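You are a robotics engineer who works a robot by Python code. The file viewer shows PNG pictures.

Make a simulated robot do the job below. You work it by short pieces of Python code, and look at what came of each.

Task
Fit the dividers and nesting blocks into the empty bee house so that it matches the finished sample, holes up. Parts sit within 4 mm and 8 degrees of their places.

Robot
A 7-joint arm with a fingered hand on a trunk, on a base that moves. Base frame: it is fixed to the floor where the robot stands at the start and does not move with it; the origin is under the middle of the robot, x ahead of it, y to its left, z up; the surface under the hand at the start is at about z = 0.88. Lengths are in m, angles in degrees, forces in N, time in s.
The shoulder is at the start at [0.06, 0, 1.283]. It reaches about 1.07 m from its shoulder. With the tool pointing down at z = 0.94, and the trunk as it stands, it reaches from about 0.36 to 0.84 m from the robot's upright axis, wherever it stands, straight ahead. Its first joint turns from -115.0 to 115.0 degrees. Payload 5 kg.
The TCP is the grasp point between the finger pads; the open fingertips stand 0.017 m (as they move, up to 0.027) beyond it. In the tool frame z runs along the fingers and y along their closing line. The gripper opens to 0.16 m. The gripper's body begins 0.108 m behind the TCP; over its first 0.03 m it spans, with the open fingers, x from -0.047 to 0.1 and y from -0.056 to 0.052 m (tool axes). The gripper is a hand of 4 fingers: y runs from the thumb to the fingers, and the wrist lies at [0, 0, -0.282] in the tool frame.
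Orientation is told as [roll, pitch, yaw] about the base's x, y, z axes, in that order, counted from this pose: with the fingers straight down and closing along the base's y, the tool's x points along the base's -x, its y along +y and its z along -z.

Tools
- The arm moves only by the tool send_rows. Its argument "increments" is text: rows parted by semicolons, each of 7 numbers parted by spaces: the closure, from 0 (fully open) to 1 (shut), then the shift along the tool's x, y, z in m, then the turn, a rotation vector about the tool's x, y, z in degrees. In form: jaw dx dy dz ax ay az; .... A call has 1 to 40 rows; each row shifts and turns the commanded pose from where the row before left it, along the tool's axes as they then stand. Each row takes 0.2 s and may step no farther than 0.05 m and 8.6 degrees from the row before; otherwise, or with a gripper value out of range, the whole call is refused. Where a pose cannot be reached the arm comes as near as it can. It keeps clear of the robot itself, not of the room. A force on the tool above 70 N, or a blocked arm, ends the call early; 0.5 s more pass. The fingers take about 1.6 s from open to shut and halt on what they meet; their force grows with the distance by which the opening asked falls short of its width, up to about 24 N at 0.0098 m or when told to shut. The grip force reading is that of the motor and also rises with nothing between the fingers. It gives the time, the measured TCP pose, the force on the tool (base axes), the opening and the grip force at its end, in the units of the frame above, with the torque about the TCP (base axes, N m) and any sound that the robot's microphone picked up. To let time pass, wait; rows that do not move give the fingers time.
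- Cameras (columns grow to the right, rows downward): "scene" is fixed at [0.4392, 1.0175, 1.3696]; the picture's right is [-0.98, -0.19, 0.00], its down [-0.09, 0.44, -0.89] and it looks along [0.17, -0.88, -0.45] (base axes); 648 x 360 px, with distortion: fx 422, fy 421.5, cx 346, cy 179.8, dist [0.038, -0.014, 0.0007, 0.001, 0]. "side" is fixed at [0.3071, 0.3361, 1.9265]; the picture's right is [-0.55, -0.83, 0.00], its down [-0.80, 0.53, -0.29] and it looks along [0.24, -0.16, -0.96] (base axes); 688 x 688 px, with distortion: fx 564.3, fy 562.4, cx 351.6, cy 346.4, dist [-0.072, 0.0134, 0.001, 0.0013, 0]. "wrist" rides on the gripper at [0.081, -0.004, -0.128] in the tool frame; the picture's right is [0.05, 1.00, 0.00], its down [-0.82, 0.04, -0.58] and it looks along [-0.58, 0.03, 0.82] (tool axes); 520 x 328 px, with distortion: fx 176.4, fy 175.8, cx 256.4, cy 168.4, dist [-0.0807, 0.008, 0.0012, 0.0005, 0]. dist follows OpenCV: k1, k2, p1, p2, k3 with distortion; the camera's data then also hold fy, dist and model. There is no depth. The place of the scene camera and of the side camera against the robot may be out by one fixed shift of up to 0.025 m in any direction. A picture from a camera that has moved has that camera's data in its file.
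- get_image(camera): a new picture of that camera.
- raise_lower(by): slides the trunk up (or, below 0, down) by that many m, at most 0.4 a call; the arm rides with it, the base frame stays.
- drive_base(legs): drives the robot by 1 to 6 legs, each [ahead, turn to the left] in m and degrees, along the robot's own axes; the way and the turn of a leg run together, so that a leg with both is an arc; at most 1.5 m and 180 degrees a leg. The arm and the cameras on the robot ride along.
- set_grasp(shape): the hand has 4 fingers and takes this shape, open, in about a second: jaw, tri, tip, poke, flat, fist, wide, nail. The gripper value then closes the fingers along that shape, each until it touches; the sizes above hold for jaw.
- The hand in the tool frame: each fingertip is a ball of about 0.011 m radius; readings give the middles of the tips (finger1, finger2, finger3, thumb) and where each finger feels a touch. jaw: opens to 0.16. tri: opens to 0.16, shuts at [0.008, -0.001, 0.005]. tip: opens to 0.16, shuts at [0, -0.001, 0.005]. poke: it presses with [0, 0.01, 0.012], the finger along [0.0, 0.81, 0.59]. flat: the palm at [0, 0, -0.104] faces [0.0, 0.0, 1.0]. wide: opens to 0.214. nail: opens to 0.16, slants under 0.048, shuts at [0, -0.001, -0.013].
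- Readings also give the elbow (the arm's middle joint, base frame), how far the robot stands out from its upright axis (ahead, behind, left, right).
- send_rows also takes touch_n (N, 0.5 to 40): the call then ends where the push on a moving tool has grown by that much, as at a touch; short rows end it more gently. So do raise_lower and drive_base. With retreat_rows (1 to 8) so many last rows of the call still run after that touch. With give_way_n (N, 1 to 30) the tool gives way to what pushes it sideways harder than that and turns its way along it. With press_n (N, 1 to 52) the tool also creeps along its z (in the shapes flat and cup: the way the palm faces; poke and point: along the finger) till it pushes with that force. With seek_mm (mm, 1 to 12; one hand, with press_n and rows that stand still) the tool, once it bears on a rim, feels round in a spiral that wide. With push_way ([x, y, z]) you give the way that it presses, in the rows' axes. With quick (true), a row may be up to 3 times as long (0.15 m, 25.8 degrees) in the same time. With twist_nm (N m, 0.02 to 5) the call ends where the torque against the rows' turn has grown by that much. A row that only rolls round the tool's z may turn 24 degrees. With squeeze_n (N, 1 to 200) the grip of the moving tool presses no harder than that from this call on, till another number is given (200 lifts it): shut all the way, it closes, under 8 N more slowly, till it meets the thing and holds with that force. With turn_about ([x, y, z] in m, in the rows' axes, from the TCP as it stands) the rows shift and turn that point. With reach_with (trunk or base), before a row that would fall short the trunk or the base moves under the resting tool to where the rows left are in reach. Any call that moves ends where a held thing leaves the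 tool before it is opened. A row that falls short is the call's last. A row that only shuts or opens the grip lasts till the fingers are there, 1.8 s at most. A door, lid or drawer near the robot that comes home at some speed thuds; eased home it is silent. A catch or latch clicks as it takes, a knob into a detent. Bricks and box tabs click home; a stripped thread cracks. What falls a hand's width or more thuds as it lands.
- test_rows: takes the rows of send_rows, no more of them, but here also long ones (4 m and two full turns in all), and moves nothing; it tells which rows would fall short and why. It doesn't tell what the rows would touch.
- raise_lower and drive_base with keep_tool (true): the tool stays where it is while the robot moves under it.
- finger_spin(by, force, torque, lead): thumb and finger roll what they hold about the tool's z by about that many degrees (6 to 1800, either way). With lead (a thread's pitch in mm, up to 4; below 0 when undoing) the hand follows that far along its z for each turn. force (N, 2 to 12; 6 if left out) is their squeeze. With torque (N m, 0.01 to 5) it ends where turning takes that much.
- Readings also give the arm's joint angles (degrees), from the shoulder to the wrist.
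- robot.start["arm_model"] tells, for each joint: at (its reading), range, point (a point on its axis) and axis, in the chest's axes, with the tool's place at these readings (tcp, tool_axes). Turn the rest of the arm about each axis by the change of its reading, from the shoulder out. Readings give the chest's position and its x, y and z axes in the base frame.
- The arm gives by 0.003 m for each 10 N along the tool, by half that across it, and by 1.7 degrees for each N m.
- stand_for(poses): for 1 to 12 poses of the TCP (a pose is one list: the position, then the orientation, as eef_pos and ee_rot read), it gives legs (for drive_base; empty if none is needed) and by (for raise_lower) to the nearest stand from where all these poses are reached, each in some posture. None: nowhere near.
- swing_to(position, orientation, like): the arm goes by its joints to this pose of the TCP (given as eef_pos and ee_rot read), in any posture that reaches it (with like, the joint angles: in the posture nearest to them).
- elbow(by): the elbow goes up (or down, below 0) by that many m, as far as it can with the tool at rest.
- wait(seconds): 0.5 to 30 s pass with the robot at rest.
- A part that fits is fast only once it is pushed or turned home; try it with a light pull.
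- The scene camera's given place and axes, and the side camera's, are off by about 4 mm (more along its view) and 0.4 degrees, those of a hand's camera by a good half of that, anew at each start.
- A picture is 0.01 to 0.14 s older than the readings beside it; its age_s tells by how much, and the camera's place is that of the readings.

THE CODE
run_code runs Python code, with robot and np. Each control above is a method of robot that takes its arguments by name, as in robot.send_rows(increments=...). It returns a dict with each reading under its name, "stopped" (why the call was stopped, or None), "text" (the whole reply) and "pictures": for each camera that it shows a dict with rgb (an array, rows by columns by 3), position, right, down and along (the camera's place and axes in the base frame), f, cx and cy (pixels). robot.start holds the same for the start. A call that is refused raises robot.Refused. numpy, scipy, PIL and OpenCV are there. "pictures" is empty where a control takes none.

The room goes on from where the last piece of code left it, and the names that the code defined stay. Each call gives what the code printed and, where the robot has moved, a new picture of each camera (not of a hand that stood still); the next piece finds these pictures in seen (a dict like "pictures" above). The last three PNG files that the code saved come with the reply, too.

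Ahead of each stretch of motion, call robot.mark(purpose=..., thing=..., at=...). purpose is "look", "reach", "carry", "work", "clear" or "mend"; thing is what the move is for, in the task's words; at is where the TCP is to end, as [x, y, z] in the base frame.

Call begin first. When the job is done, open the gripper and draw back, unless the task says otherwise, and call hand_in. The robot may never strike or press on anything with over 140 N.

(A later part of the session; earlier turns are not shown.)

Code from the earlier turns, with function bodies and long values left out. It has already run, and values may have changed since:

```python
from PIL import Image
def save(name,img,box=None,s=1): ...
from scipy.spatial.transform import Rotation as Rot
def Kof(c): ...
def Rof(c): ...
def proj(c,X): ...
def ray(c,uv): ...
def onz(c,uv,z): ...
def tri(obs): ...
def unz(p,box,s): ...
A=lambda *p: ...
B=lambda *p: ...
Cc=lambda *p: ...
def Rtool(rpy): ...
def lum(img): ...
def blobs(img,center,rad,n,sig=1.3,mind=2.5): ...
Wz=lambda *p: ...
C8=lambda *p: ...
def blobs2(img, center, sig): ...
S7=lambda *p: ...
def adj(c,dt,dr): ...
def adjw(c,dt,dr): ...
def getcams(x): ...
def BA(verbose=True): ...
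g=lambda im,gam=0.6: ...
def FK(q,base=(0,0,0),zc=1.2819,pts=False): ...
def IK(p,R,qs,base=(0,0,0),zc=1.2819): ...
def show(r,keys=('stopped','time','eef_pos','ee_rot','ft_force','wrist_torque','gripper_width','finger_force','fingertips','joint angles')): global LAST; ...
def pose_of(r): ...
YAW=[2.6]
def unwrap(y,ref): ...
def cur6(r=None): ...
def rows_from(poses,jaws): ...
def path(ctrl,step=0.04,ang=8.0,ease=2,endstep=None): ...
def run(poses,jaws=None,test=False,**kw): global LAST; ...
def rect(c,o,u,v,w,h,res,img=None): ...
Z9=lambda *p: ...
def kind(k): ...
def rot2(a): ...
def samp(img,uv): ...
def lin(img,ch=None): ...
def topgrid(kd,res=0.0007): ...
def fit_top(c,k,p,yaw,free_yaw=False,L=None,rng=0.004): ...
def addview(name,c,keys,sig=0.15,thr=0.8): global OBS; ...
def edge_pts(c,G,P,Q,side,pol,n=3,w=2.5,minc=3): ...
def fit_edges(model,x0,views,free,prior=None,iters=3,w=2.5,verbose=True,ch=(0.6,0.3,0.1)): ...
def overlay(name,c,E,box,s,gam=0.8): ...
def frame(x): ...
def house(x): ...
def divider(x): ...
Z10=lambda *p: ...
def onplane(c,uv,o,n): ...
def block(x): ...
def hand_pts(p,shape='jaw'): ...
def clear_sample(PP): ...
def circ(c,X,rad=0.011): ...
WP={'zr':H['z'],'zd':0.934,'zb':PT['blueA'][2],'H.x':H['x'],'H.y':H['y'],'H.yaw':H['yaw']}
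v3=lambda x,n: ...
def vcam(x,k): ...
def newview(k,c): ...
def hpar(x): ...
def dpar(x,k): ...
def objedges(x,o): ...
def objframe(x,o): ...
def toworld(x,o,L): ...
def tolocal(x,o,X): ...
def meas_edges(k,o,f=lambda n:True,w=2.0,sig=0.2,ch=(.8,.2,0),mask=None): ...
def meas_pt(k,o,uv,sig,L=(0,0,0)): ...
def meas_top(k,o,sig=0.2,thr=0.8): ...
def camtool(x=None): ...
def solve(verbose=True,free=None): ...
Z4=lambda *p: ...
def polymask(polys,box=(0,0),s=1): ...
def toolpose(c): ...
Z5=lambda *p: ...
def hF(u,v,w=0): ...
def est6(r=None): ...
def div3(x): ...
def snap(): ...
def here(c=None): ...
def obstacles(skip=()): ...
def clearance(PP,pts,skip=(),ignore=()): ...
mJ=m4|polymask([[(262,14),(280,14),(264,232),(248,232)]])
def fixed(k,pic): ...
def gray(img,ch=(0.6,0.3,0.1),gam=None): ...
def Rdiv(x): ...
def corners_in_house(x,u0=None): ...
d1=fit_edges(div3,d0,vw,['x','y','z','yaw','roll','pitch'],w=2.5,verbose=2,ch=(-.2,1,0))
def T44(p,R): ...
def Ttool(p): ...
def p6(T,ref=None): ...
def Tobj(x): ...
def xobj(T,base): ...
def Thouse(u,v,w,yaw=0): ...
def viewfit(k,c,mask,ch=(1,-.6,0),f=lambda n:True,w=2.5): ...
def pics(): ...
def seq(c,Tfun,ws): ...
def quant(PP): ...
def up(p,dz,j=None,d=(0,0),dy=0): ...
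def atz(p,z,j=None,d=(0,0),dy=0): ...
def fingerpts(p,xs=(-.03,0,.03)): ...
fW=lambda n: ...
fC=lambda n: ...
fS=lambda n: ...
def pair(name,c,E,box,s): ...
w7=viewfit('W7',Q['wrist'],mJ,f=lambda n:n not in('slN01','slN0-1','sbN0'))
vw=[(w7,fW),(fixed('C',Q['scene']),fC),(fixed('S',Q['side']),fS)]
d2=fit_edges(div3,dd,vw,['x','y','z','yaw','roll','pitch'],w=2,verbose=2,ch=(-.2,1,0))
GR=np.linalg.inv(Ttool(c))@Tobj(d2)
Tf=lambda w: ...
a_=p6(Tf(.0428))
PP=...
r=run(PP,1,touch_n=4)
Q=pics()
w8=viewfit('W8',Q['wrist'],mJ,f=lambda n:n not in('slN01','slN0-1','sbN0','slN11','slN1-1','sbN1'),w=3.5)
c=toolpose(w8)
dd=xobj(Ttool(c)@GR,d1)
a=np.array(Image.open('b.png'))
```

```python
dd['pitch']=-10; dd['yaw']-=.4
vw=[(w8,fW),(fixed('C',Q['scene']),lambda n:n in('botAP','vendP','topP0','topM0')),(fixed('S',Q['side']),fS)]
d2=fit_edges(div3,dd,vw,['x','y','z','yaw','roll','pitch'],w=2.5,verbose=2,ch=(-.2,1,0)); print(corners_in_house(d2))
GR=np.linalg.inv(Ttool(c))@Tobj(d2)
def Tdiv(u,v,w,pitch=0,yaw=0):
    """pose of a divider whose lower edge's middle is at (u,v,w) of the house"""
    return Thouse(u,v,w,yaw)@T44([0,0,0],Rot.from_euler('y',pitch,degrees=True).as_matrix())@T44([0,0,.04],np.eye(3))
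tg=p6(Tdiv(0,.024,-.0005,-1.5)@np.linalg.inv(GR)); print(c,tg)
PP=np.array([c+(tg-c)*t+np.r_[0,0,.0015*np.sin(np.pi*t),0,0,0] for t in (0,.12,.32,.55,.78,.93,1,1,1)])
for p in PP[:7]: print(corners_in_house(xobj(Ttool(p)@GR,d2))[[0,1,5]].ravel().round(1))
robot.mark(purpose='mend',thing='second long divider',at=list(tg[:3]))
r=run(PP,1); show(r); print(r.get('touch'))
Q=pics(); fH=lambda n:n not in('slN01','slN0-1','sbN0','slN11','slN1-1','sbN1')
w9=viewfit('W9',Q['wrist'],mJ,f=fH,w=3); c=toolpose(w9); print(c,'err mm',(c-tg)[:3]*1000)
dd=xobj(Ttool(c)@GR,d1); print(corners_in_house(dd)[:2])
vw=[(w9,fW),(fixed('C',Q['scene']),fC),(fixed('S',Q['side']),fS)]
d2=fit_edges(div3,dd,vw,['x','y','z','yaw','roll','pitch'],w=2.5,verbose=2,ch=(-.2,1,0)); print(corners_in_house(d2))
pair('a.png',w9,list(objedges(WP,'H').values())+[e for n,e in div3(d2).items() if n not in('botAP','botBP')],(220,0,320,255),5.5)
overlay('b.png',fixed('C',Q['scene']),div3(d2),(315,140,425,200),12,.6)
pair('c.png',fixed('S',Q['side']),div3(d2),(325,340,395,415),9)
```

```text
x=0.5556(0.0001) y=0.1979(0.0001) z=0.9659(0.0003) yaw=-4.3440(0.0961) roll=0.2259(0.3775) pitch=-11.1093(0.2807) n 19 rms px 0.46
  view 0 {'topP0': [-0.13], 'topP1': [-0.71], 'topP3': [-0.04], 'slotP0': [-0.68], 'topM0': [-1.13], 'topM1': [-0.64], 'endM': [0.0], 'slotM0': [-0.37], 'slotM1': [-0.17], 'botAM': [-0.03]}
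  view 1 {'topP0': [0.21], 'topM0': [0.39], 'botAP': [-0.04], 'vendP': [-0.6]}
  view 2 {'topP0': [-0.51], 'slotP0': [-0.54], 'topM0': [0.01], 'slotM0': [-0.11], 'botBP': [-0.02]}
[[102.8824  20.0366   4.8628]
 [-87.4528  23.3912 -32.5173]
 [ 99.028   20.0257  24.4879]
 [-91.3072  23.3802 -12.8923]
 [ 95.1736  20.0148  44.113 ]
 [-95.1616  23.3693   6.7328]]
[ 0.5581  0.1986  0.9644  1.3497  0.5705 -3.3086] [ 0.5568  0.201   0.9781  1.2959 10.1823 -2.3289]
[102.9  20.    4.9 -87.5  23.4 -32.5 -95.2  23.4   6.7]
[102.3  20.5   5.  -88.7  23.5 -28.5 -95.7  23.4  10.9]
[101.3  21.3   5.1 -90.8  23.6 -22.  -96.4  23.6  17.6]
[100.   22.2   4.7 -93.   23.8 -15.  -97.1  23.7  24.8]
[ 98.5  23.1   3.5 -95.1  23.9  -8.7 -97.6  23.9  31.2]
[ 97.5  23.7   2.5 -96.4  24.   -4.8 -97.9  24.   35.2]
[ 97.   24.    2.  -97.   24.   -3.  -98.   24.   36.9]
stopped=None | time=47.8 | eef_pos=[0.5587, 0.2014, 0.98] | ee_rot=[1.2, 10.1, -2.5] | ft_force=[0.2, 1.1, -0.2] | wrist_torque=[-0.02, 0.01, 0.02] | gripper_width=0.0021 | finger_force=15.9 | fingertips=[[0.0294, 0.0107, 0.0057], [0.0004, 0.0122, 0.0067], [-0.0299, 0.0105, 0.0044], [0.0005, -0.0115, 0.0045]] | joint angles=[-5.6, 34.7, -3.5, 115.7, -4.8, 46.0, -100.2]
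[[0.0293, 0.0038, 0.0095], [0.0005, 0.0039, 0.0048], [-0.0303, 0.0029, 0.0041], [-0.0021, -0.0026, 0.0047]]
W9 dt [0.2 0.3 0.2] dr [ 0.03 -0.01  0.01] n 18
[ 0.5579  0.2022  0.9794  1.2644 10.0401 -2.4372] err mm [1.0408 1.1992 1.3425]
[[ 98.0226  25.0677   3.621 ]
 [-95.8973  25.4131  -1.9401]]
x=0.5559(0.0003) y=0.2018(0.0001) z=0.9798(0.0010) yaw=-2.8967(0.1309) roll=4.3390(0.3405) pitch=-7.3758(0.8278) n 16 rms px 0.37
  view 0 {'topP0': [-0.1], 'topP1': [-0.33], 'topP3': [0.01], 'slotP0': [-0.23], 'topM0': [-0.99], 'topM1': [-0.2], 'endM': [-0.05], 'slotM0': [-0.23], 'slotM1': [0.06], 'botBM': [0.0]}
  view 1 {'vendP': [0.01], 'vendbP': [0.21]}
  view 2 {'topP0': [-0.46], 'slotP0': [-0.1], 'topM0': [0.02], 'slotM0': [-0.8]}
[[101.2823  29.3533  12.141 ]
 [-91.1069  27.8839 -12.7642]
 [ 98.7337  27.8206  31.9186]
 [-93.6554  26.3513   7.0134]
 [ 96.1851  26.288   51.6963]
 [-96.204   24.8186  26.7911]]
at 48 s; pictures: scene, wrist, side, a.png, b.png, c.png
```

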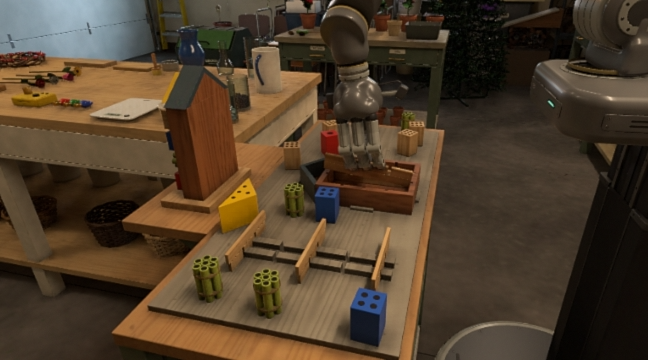

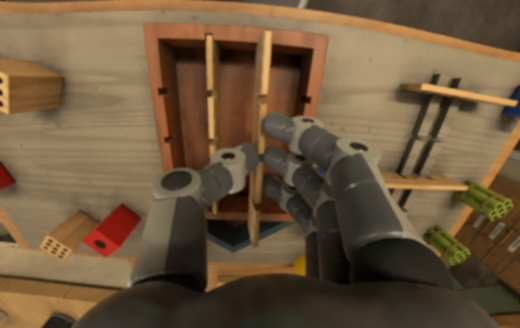

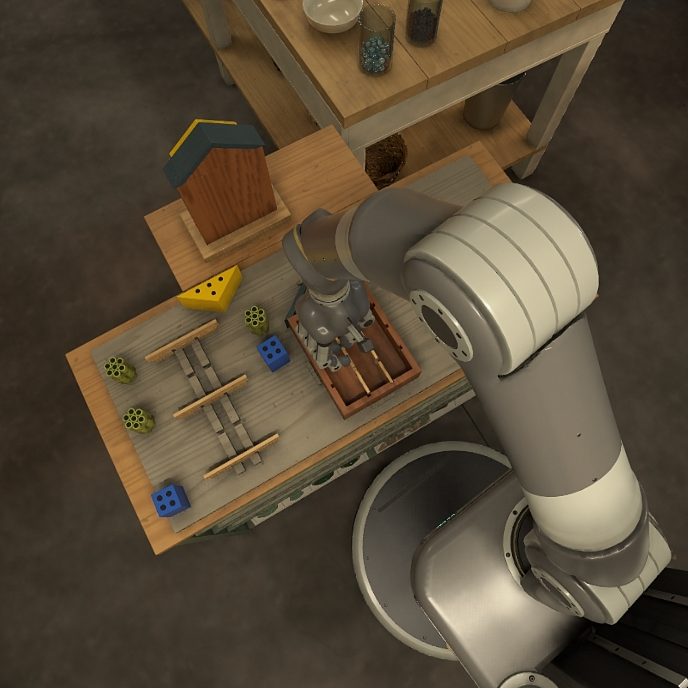

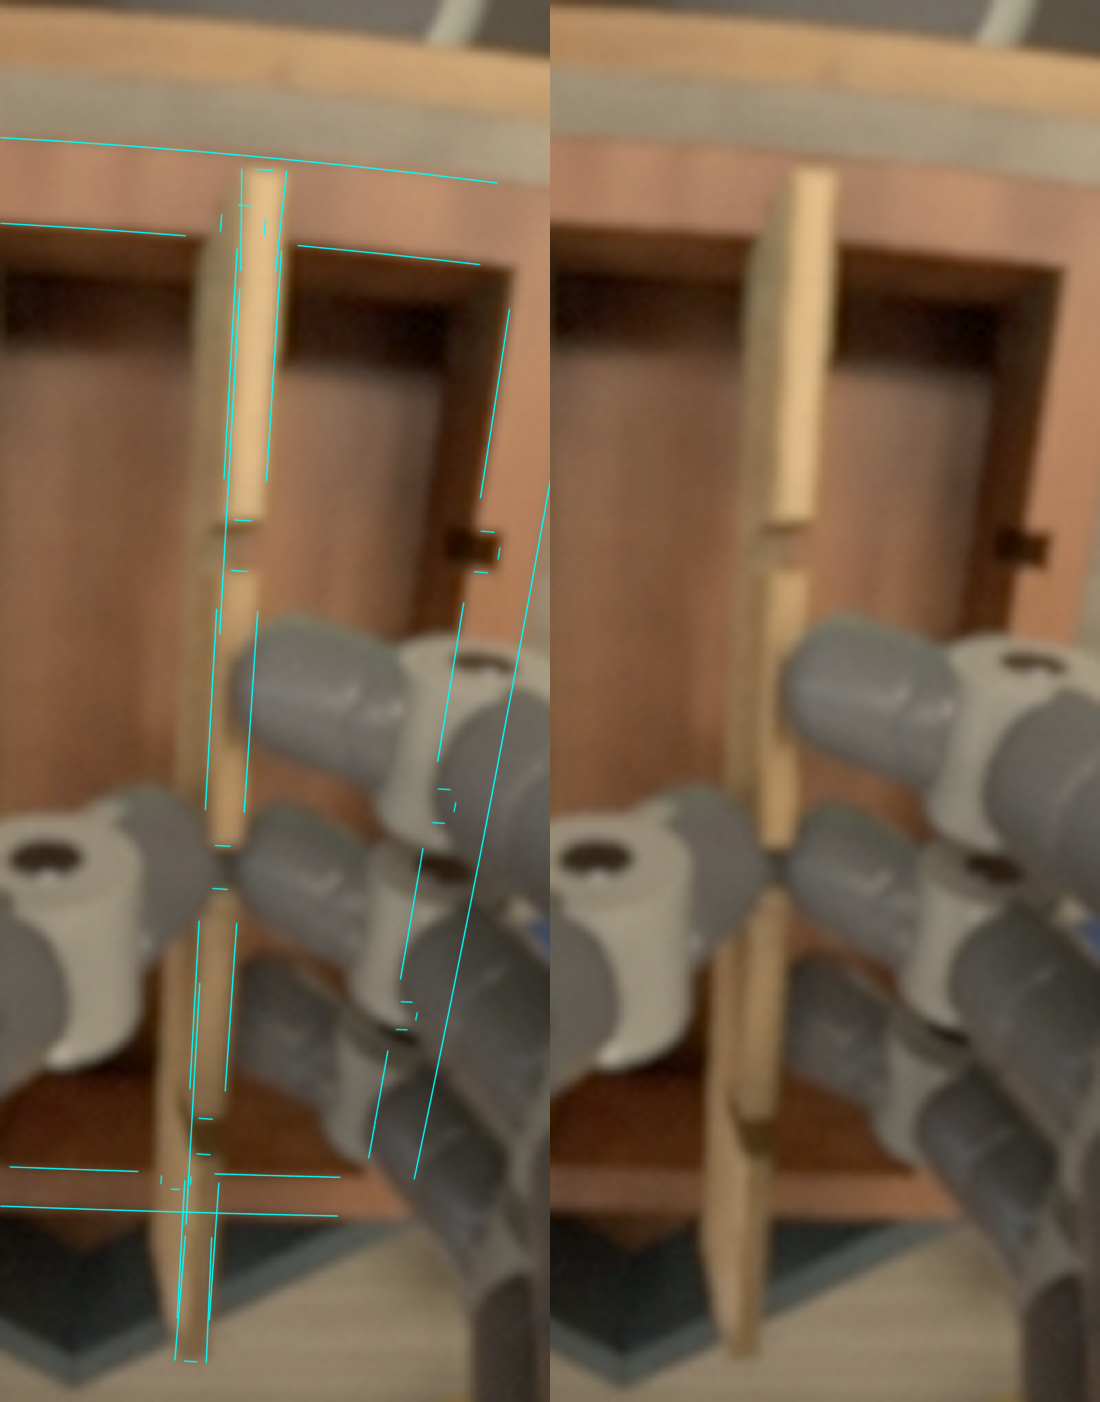

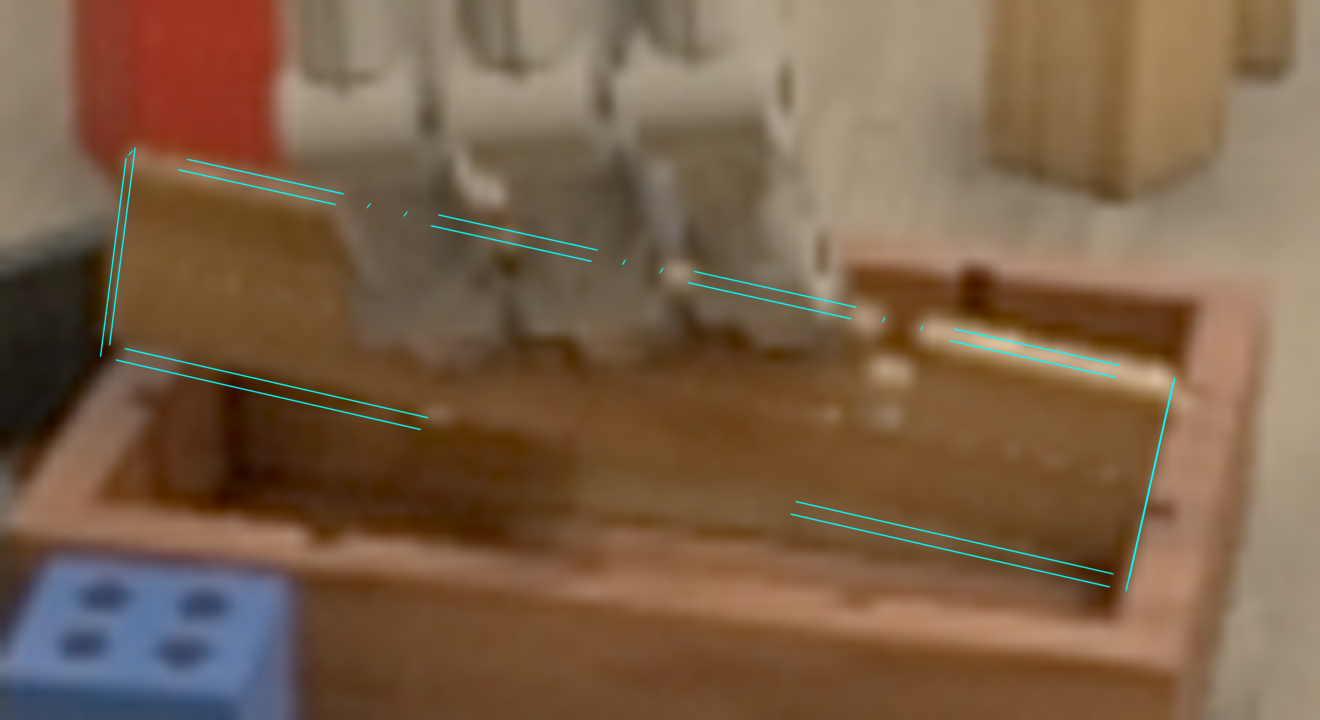

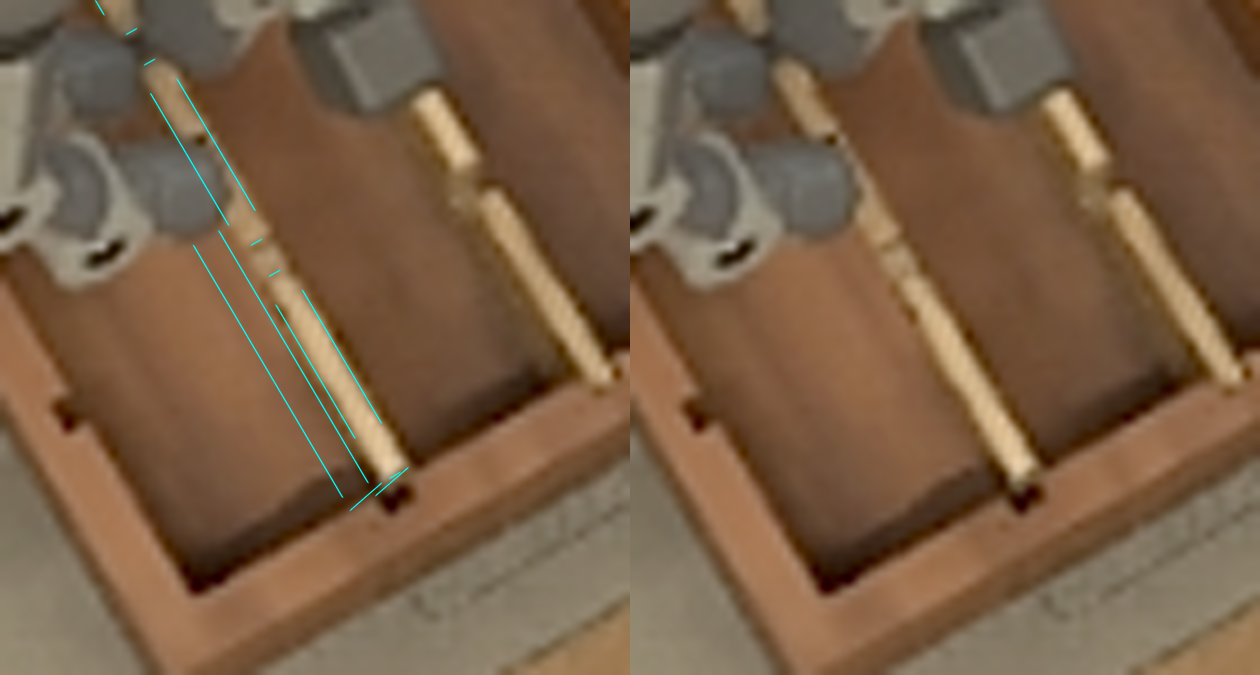

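```python
dd=dict(d2,roll=-9.5)
vw=[(w9,fW),(fixed('C',Q['scene']),lambda n:n in('botAP','vendP','topP0','topM0','topP3')),(fixed('S',Q['side']),lambda n:n in('topP0','topM0'))]
d2=fit_edges(div3,dd,vw,['x','y','z','yaw','roll','pitch'],w=2.5,verbose=2,ch=(-.2,1,0)); print(corners_in_house(d2))
GR=np.linalg.inv(Ttool(c))@Tobj(d2); print(GR)
pair('a.png',w9,list(objedges(WP,'H').values())+[e for n,e in div3(d2).items() if n not in('botAP','botBP')],(220,0,320,255),5.5)
overlay('b.png',fixed('C',Q['scene']),div3(d2),(315,140,425,200),12,.6)
print(np.linalg.inv(GR)@np.c_[np.array(r['fingertips']),np.ones(4)].T*1000)
print(p6(Tdiv(0,.024,.003)@np.linalg.inv(GR)))
```

```text
x=0.5560(0.0002) y=0.2019(0.0001) z=0.9797(0.0005) yaw=-2.9089(0.0938) roll=-6.0737(0.3095) pitch=-7.2065(0.4029) n 18 rms px 0.33
  view 0 {'topP0': [-0.15], 'topP1': [-0.37], 'topP3': [0.06], 'slotP0': [-0.1], 'topM0': [-0.8], 'topM1': [-0.08], 'endM': [-0.02], 'slotM0': [-0.35], 'slotM1': [-0.0], 'botAM': [0.06], 'botBM': [-0.12]}
  view 1 {'topP0': [0.19], 'topP3': [0.47], 'topM0': [0.21], 'botAP': [-0.33], 'vendP': [-0.54]}
  view 2 {'topP0': [-0.5], 'topM0': [0.0]}
[[101.3618  22.1403  11.8421]
 [-91.1003  20.7112 -12.4943]
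 [ 98.8514  24.2379  31.5728]
 [-93.6108  22.8088   7.2363]
 [ 96.3409  26.3354  51.3034]
 [-96.1213  24.9063  26.967 ]]
[[-0.955  -0.0394  0.294   0.0019]
 [-0.0016  0.9918  0.1278 -0.0004]
 [-0.2966  0.1215 -0.9472  0.0001]
 [ 0.      0.      0.      1.    ]]
[[ -27.9387   -0.5426   29.079     0.0529]
 [  10.6043   13.357    12.5861  -10.4201]
 [   4.207    -5.0734  -12.0189   -5.9881]
 [1000.     1000.     1000.     1000.    ]]
[ 0.5576  0.2006  0.9831  7.6817 17.0951 -0.97  ]
at 48 s; pictures: a.png, b.png
```

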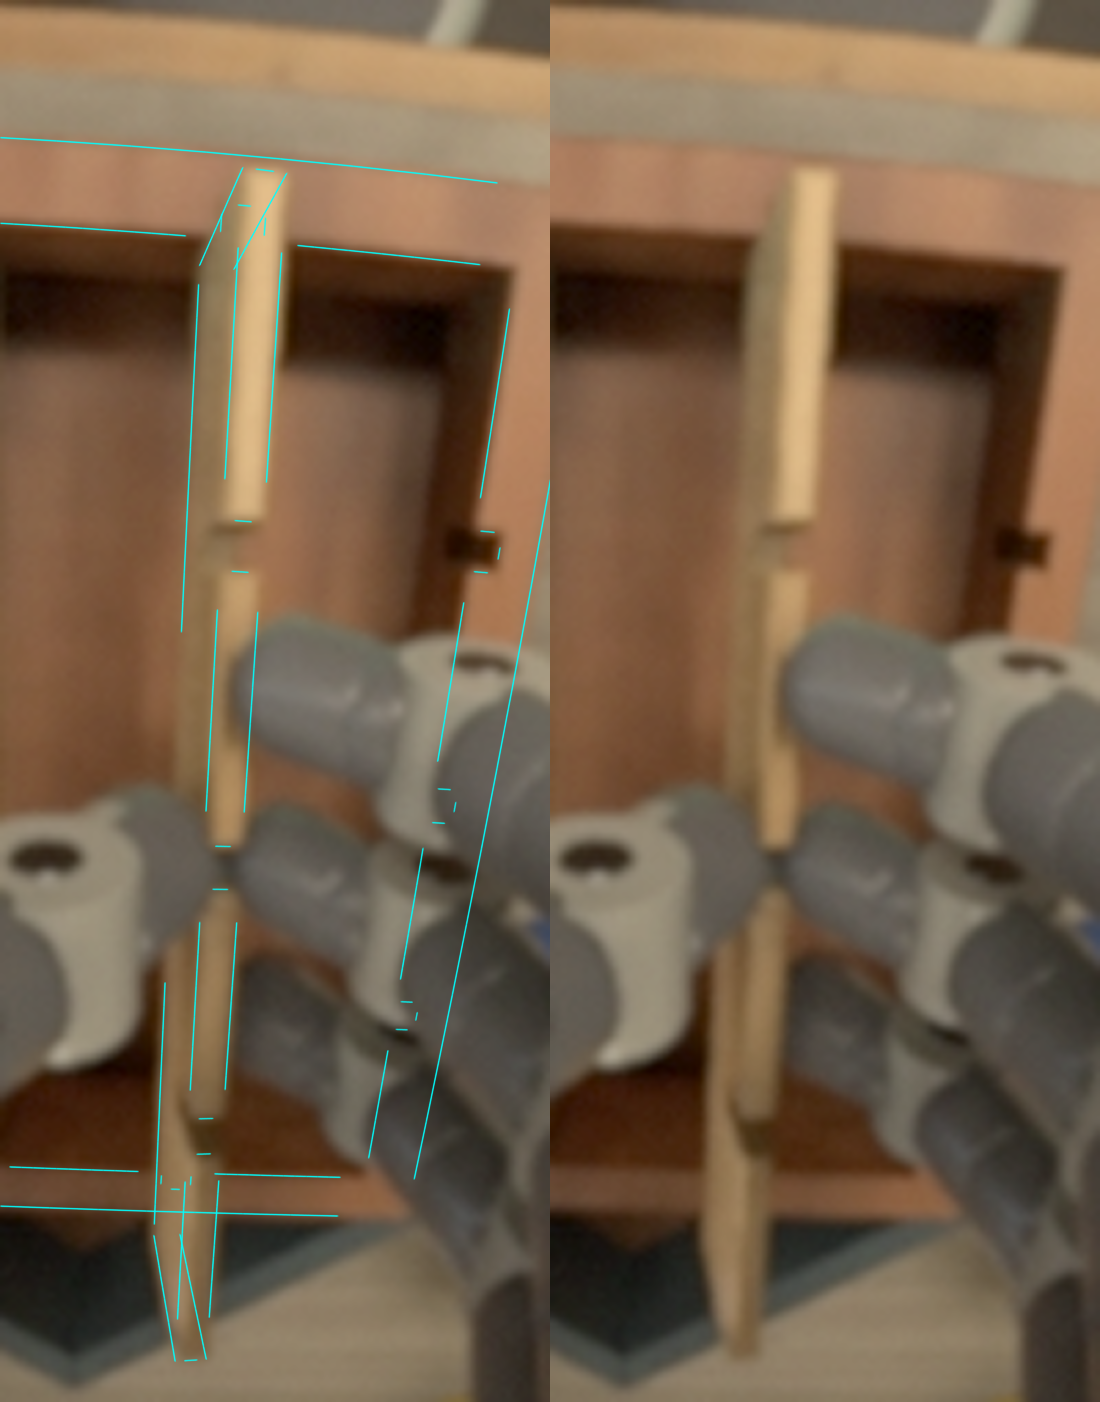

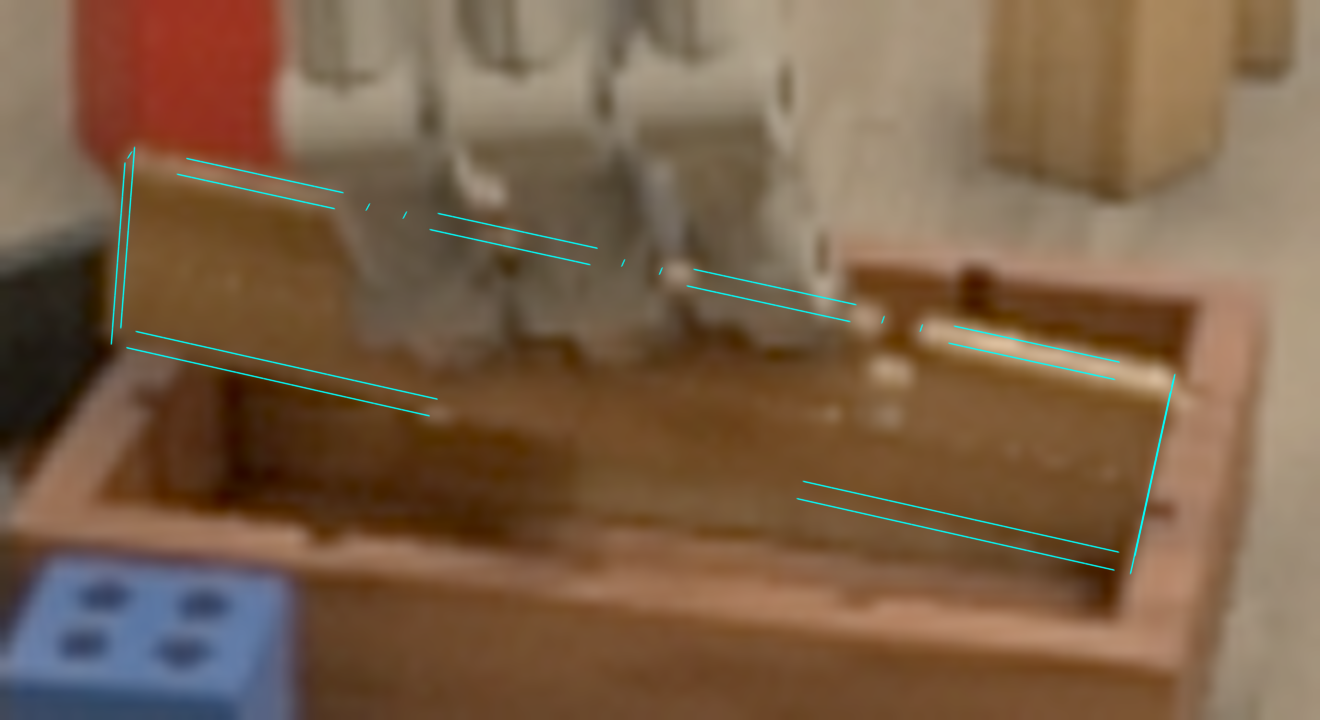

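```python
tg=p6(Tdiv(0,.024,.004)@np.linalg.inv(GR))
mid=c+(tg-c)*.45; mid[2]=c[2]+.011; mid[0]=c[0]+.003
PP=np.array([c,c+(mid-c)*[.5,.3,.35,.2,.2,.2],c+(mid-c)*[.9,.7,.8,.6,.6,.6],mid,mid+(tg-mid)*[.4,.5,.2,.5,.5,.5],mid+(tg-mid)*[.85,.9,.7,.9,.9,.9],tg,tg,tg])
for p in PP[:7]: print(corners_in_house(xobj(Ttool(p)@GR,d2))[[0,1]].ravel().round(1))
r=run(PP,1); show(r); print(r.get('touch'))
def measure_long(k,GR):
    Q=pics(); w=viewfit(k,Q['wrist'],mJ,f=fH,w=3); c=toolpose(w); c[5]=unwrap(c[5],YAW[0])
    dd=xobj(Ttool(c)@GR,d1); print('by the arm',corners_in_house(dd)[:2].ravel().round(1))
    vw=[(w,fW),(fixed('C',Q['scene']),lambda n:n in('botAP','vendP','vendbP','topP0','topM0','topP3')),(fixed('S',Q['side']),lambda n:n in('topP0','topM0','topM1','slotP0','slotM0','slotP1','slotM1'))]
    d=fit_edges(div3,dd,vw,['x','y','z','yaw','roll','pitch'],w=2.5,verbose=2,ch=(-.2,1,0)); print('seen',corners_in_house(d)[:2].ravel().round(1))
    pair('a.png',w,list(objedges(WP,'H').values())+[e for n,e in div3(d).items() if n not in('botAP','botBP')],(220,0,320,265),5.5)
    overlay('b.png',fixed('C',Q['scene']),div3(d),(315,140,425,200),12,.6)
    pair('c.png',fixed('S',Q['side']),div3(d),(315,320,395,415),8)
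    return c,d,np.linalg.inv(Ttool(c))@Tobj(d)
c,d2,GR2=measure_long('W10',GR); print(c,(c-tg)[:3]*1000); print(GR2)
```

```text
[101.4  22.1  11.8 -91.1  20.7 -12.5]
[102.6  22.3  14.5 -90.2  21.   -7.6]
[103.1  22.8  17.2 -90.1  21.7  -0.7]
[102.7  23.2  17.1 -90.8  22.4   3.6]
[100.2  23.6  12.4 -93.6  23.2   5.7]
[ 97.8  23.9   6.6 -96.2  23.9   5.2]
[ 97.  24.   4. -97.  24.   4.]
stopped=None | time=49.5 | eef_pos=[0.5586, 0.1972, 0.9825] | ee_rot=[7.6, 17.0, -0.6] | ft_force=[-0.3, 0.4, -0.7] | wrist_torque=[-0.05, 0.0, 0.0] | gripper_width=0.0021 | finger_force=15.7 | fingertips=[[0.0297, 0.0093, 0.0047], [0.0004, 0.0122, 0.0067], [-0.0299, 0.0105, 0.0044], [0.0005, -0.0115, 0.0045]] | joint angles=[1.3, 38.2, -0.1, 109.9, -4.4, 57.4, -110.7]
[[0.0296, 0.0032, 0.0104], [-0.0003, 0.004, 0.0047], [-0.0302, 0.0034, 0.0044], [-0.0022, -0.0023, 0.0047]]
W10 dt [-0.3  0.5 -0. ] dr [0.05 0.06 0.03] n 18
by the arm [ 96.7  23.8   3.  -97.3  22.3   2.9]
x=0.5553(0.0001) y=0.1994(0.0001) z=0.9834(0.0004) yaw=-2.7296(0.0936) roll=-0.3491(0.2686) pitch=-0.3758(0.3132) n 24 rms px 0.44
  view 0 {'topP0': [-0.01], 'topP1': [-0.56], 'topP3': [-0.01], 'slotP0': [-0.39], 'topM0': [-1.34], 'topM1': [-0.09], 'endM': [-0.06], 'slotM0': [-0.65], 'slotM1': [-0.01], 'botAM': [-0.05], 'botBM': [-0.0]}
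  view 1 {'topP0': [0.26], 'topP3': [0.3], 'topM0': [0.49], 'botAP': [-0.25], 'vendP': [-0.75], 'vendbP': [0.1]}
  view 2 {'topP0': [-0.5], 'slotP0': [0.01], 'slotP1': [-0.5], 'topM0': [-0.0], 'topM1': [0.15], 'slotM0': [-0.51], 'slotM1': [-0.26]}
seen [ 96.9  23.9   3.5 -97.1  21.9   2.2]
[ 0.5573  0.1997  0.9831  7.6456 17.0873 -0.5517] [-0.3651 -0.8982 -1.0505]
[[-0.9532 -0.0382  0.2999  0.002 ]
 [ 0.0022  0.9911  0.1332 -0.0003]
 [-0.3023  0.1276 -0.9446  0.0003]
 [ 0.      0.      0.      1.    ]]
at 50 s; pictures: scene, wrist, side, a.png, b.png, c.png
```

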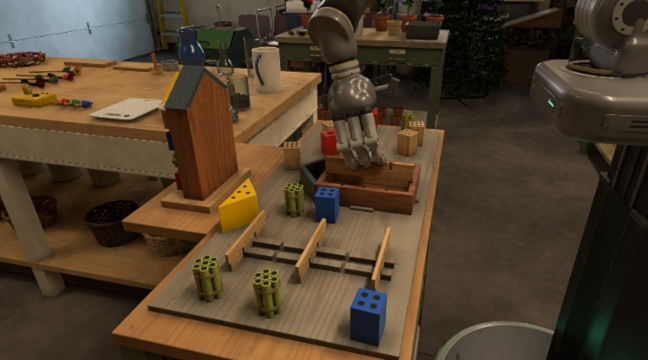

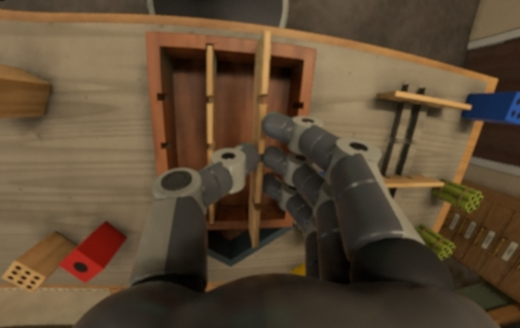

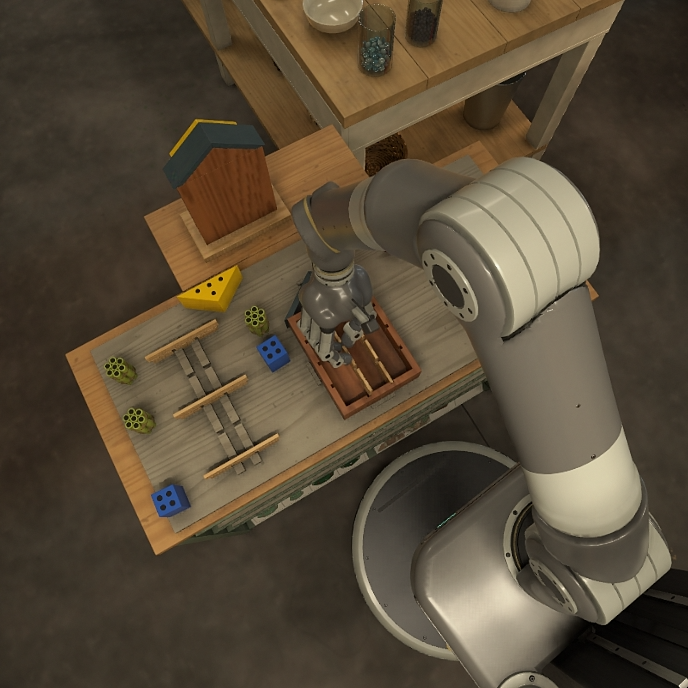

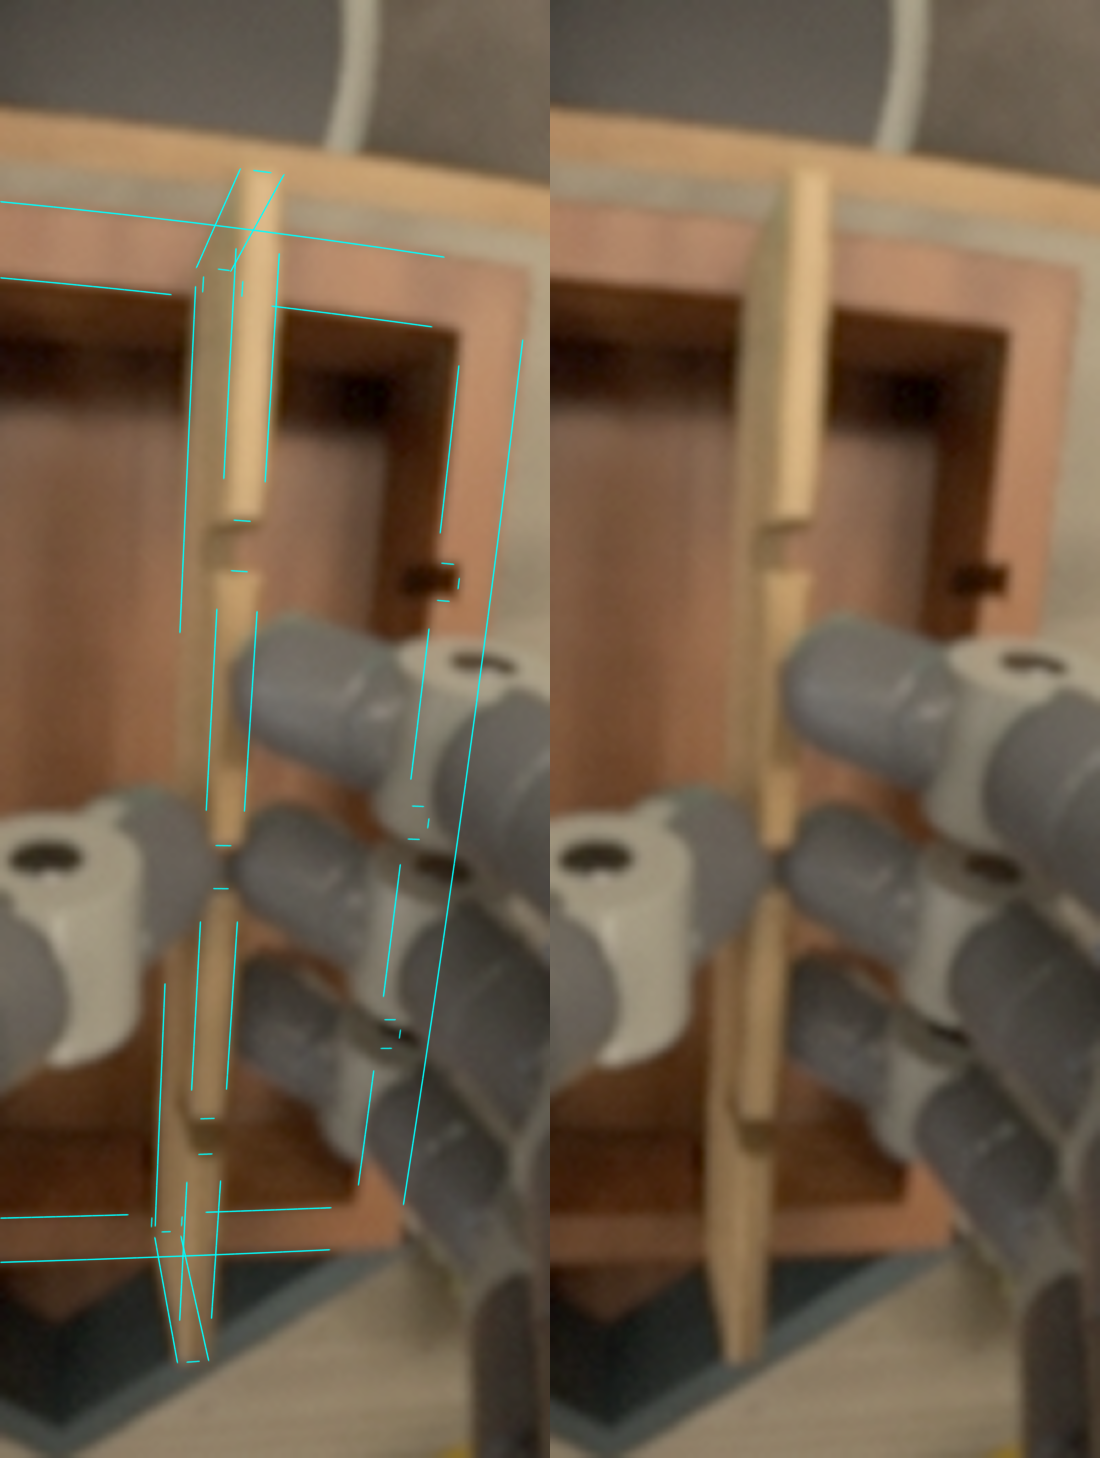

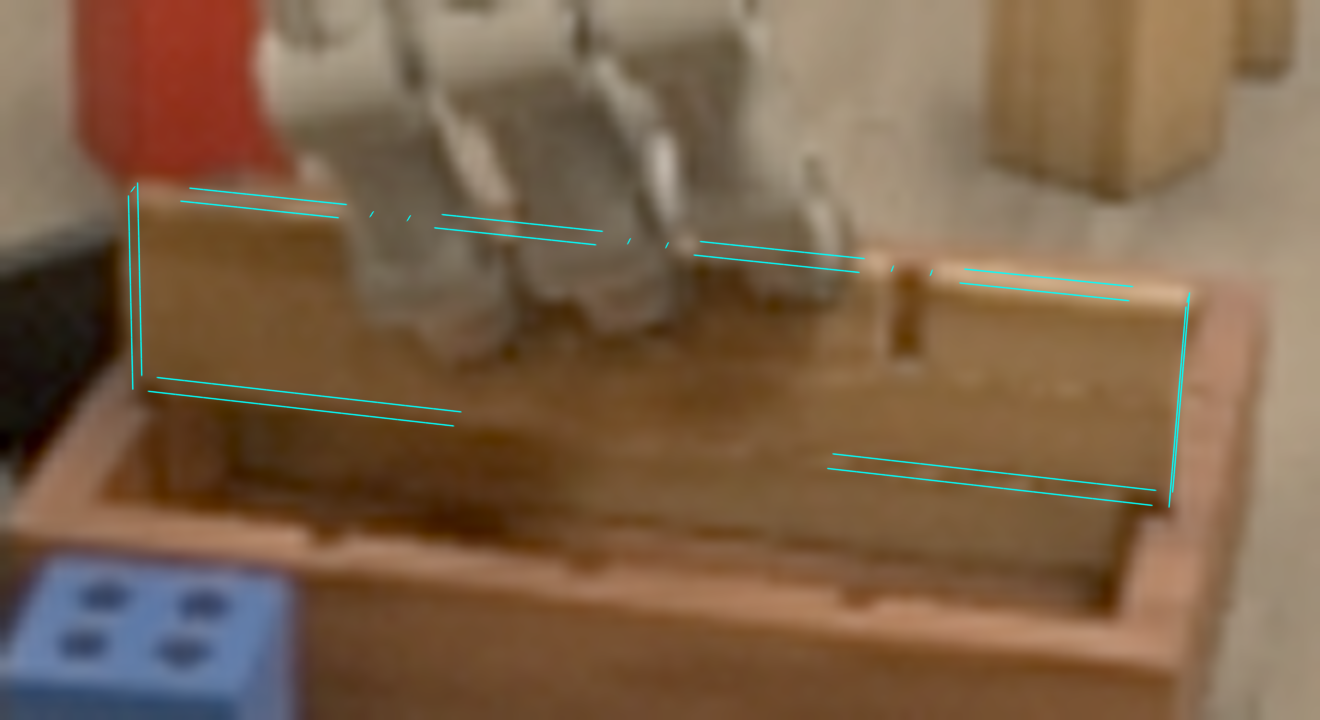

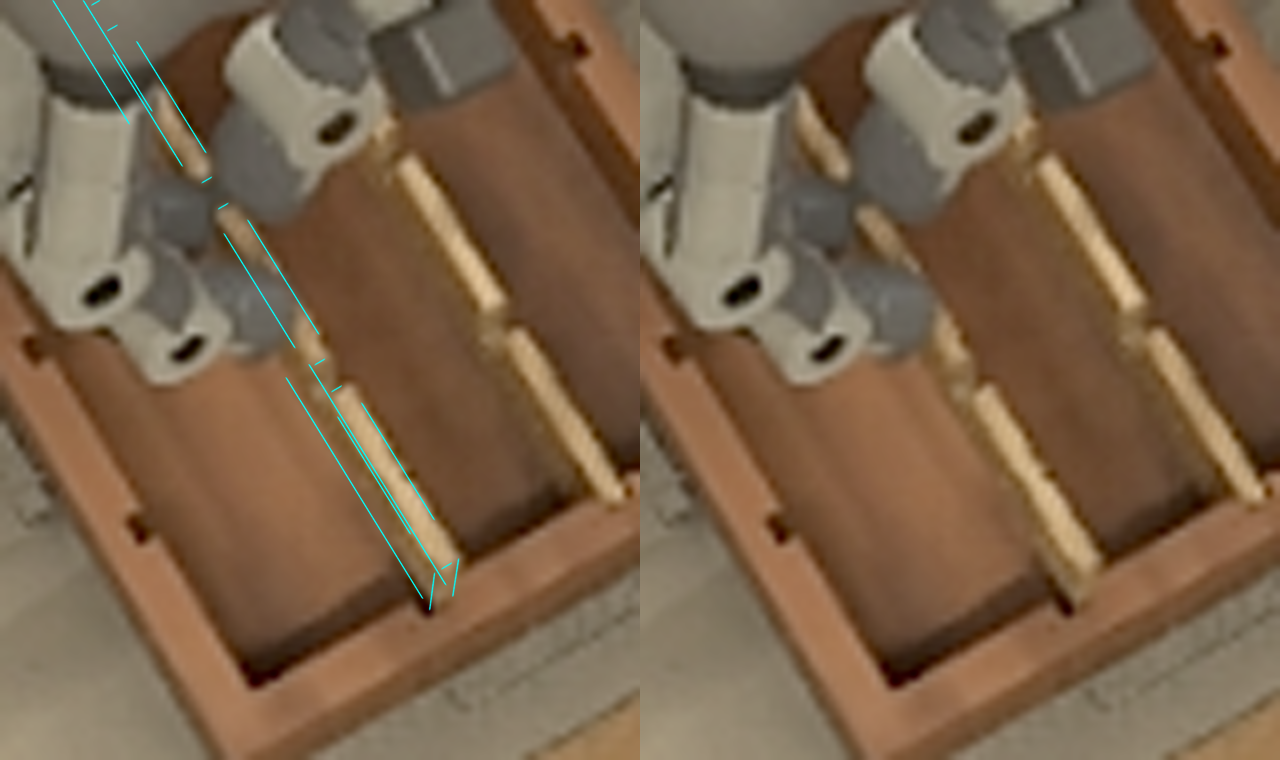

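```python
GR=GR2
tg=p6(Tdiv(0,.024,.002)@np.linalg.inv(GR)); print((tg-c)*[1000,1000,1000,1,1,1])
r=run(np.array([c,tg,tg,tg]),1); show(r)
c,d2,GR2=measure_long('W11',GR); print(c,(c-tg)*[1000,1000,1000,1,1,1])
import os
for f in('b.png','c.png'): os.remove(f)
```

```text
[ 0.4542  0.7993 -0.8504  0.3806  0.3619 -0.4905]
stopped=None | time=50.2 | eef_pos=[0.5596, 0.1995, 0.9829] | ee_rot=[8.0, 17.6, -1.0] | ft_force=[-0.3, -0.1, 0.1] | wrist_torque=[0.01, 0.01, 0.0] | gripper_width=0.0021 | finger_force=15.9 | fingertips=[[0.0297, 0.0093, 0.0047], [0.0004, 0.0122, 0.0067], [-0.0299, 0.0105, 0.0044], [0.0005, -0.0115, 0.0045]] | joint angles=[1.6, 38.7, 0.1, 109.3, -4.3, 58.2, -110.8]
W11 dt [-1.2  0.6  0.9] dr [ 0.04  0.07 -0.02] n 18
by the arm [ 96.9  24.6   1.6 -97.1  24.4   2.5]
x=0.5558(0.0001) y=0.2007(0.0001) z=0.9825(0.0005) yaw=-3.3056(0.1054) roll=0.1523(0.2730) pitch=0.2468(0.4015) n 24 rms px 0.43
  view 0 {'topP0': [-0.05], 'topP1': [-0.49], 'topP3': [0.02], 'slotP0': [-0.46], 'topM0': [-1.4], 'topM1': [-0.11], 'endM': [-0.03], 'slotM0': [-0.49], 'slotM1': [0.05], 'botAM': [-0.0], 'botBM': [-0.04]}
  view 1 {'topP0': [0.22], 'topP3': [0.51], 'topM0': [0.33], 'botAP': [-0.3], 'vendP': [-0.71], 'vendbP': [-0.0]}
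  view 2 {'topP0': [-0.54], 'slotP0': [0.1], 'slotP1': [-0.1], 'topM0': [-0.01], 'topM1': [0.19], 'slotM0': [-0.55], 'slotM1': [-0.2]}
seen [ 96.8  24.6   1.6 -97.2  24.5   2.4]
[ 0.5579  0.201   0.9822  8.0816 17.7044 -0.973 ] [0.1163 0.4617 0.0275 0.0554 0.2553 0.0692]
at 50 s; pictures: scene, wrist, side, a.png
```

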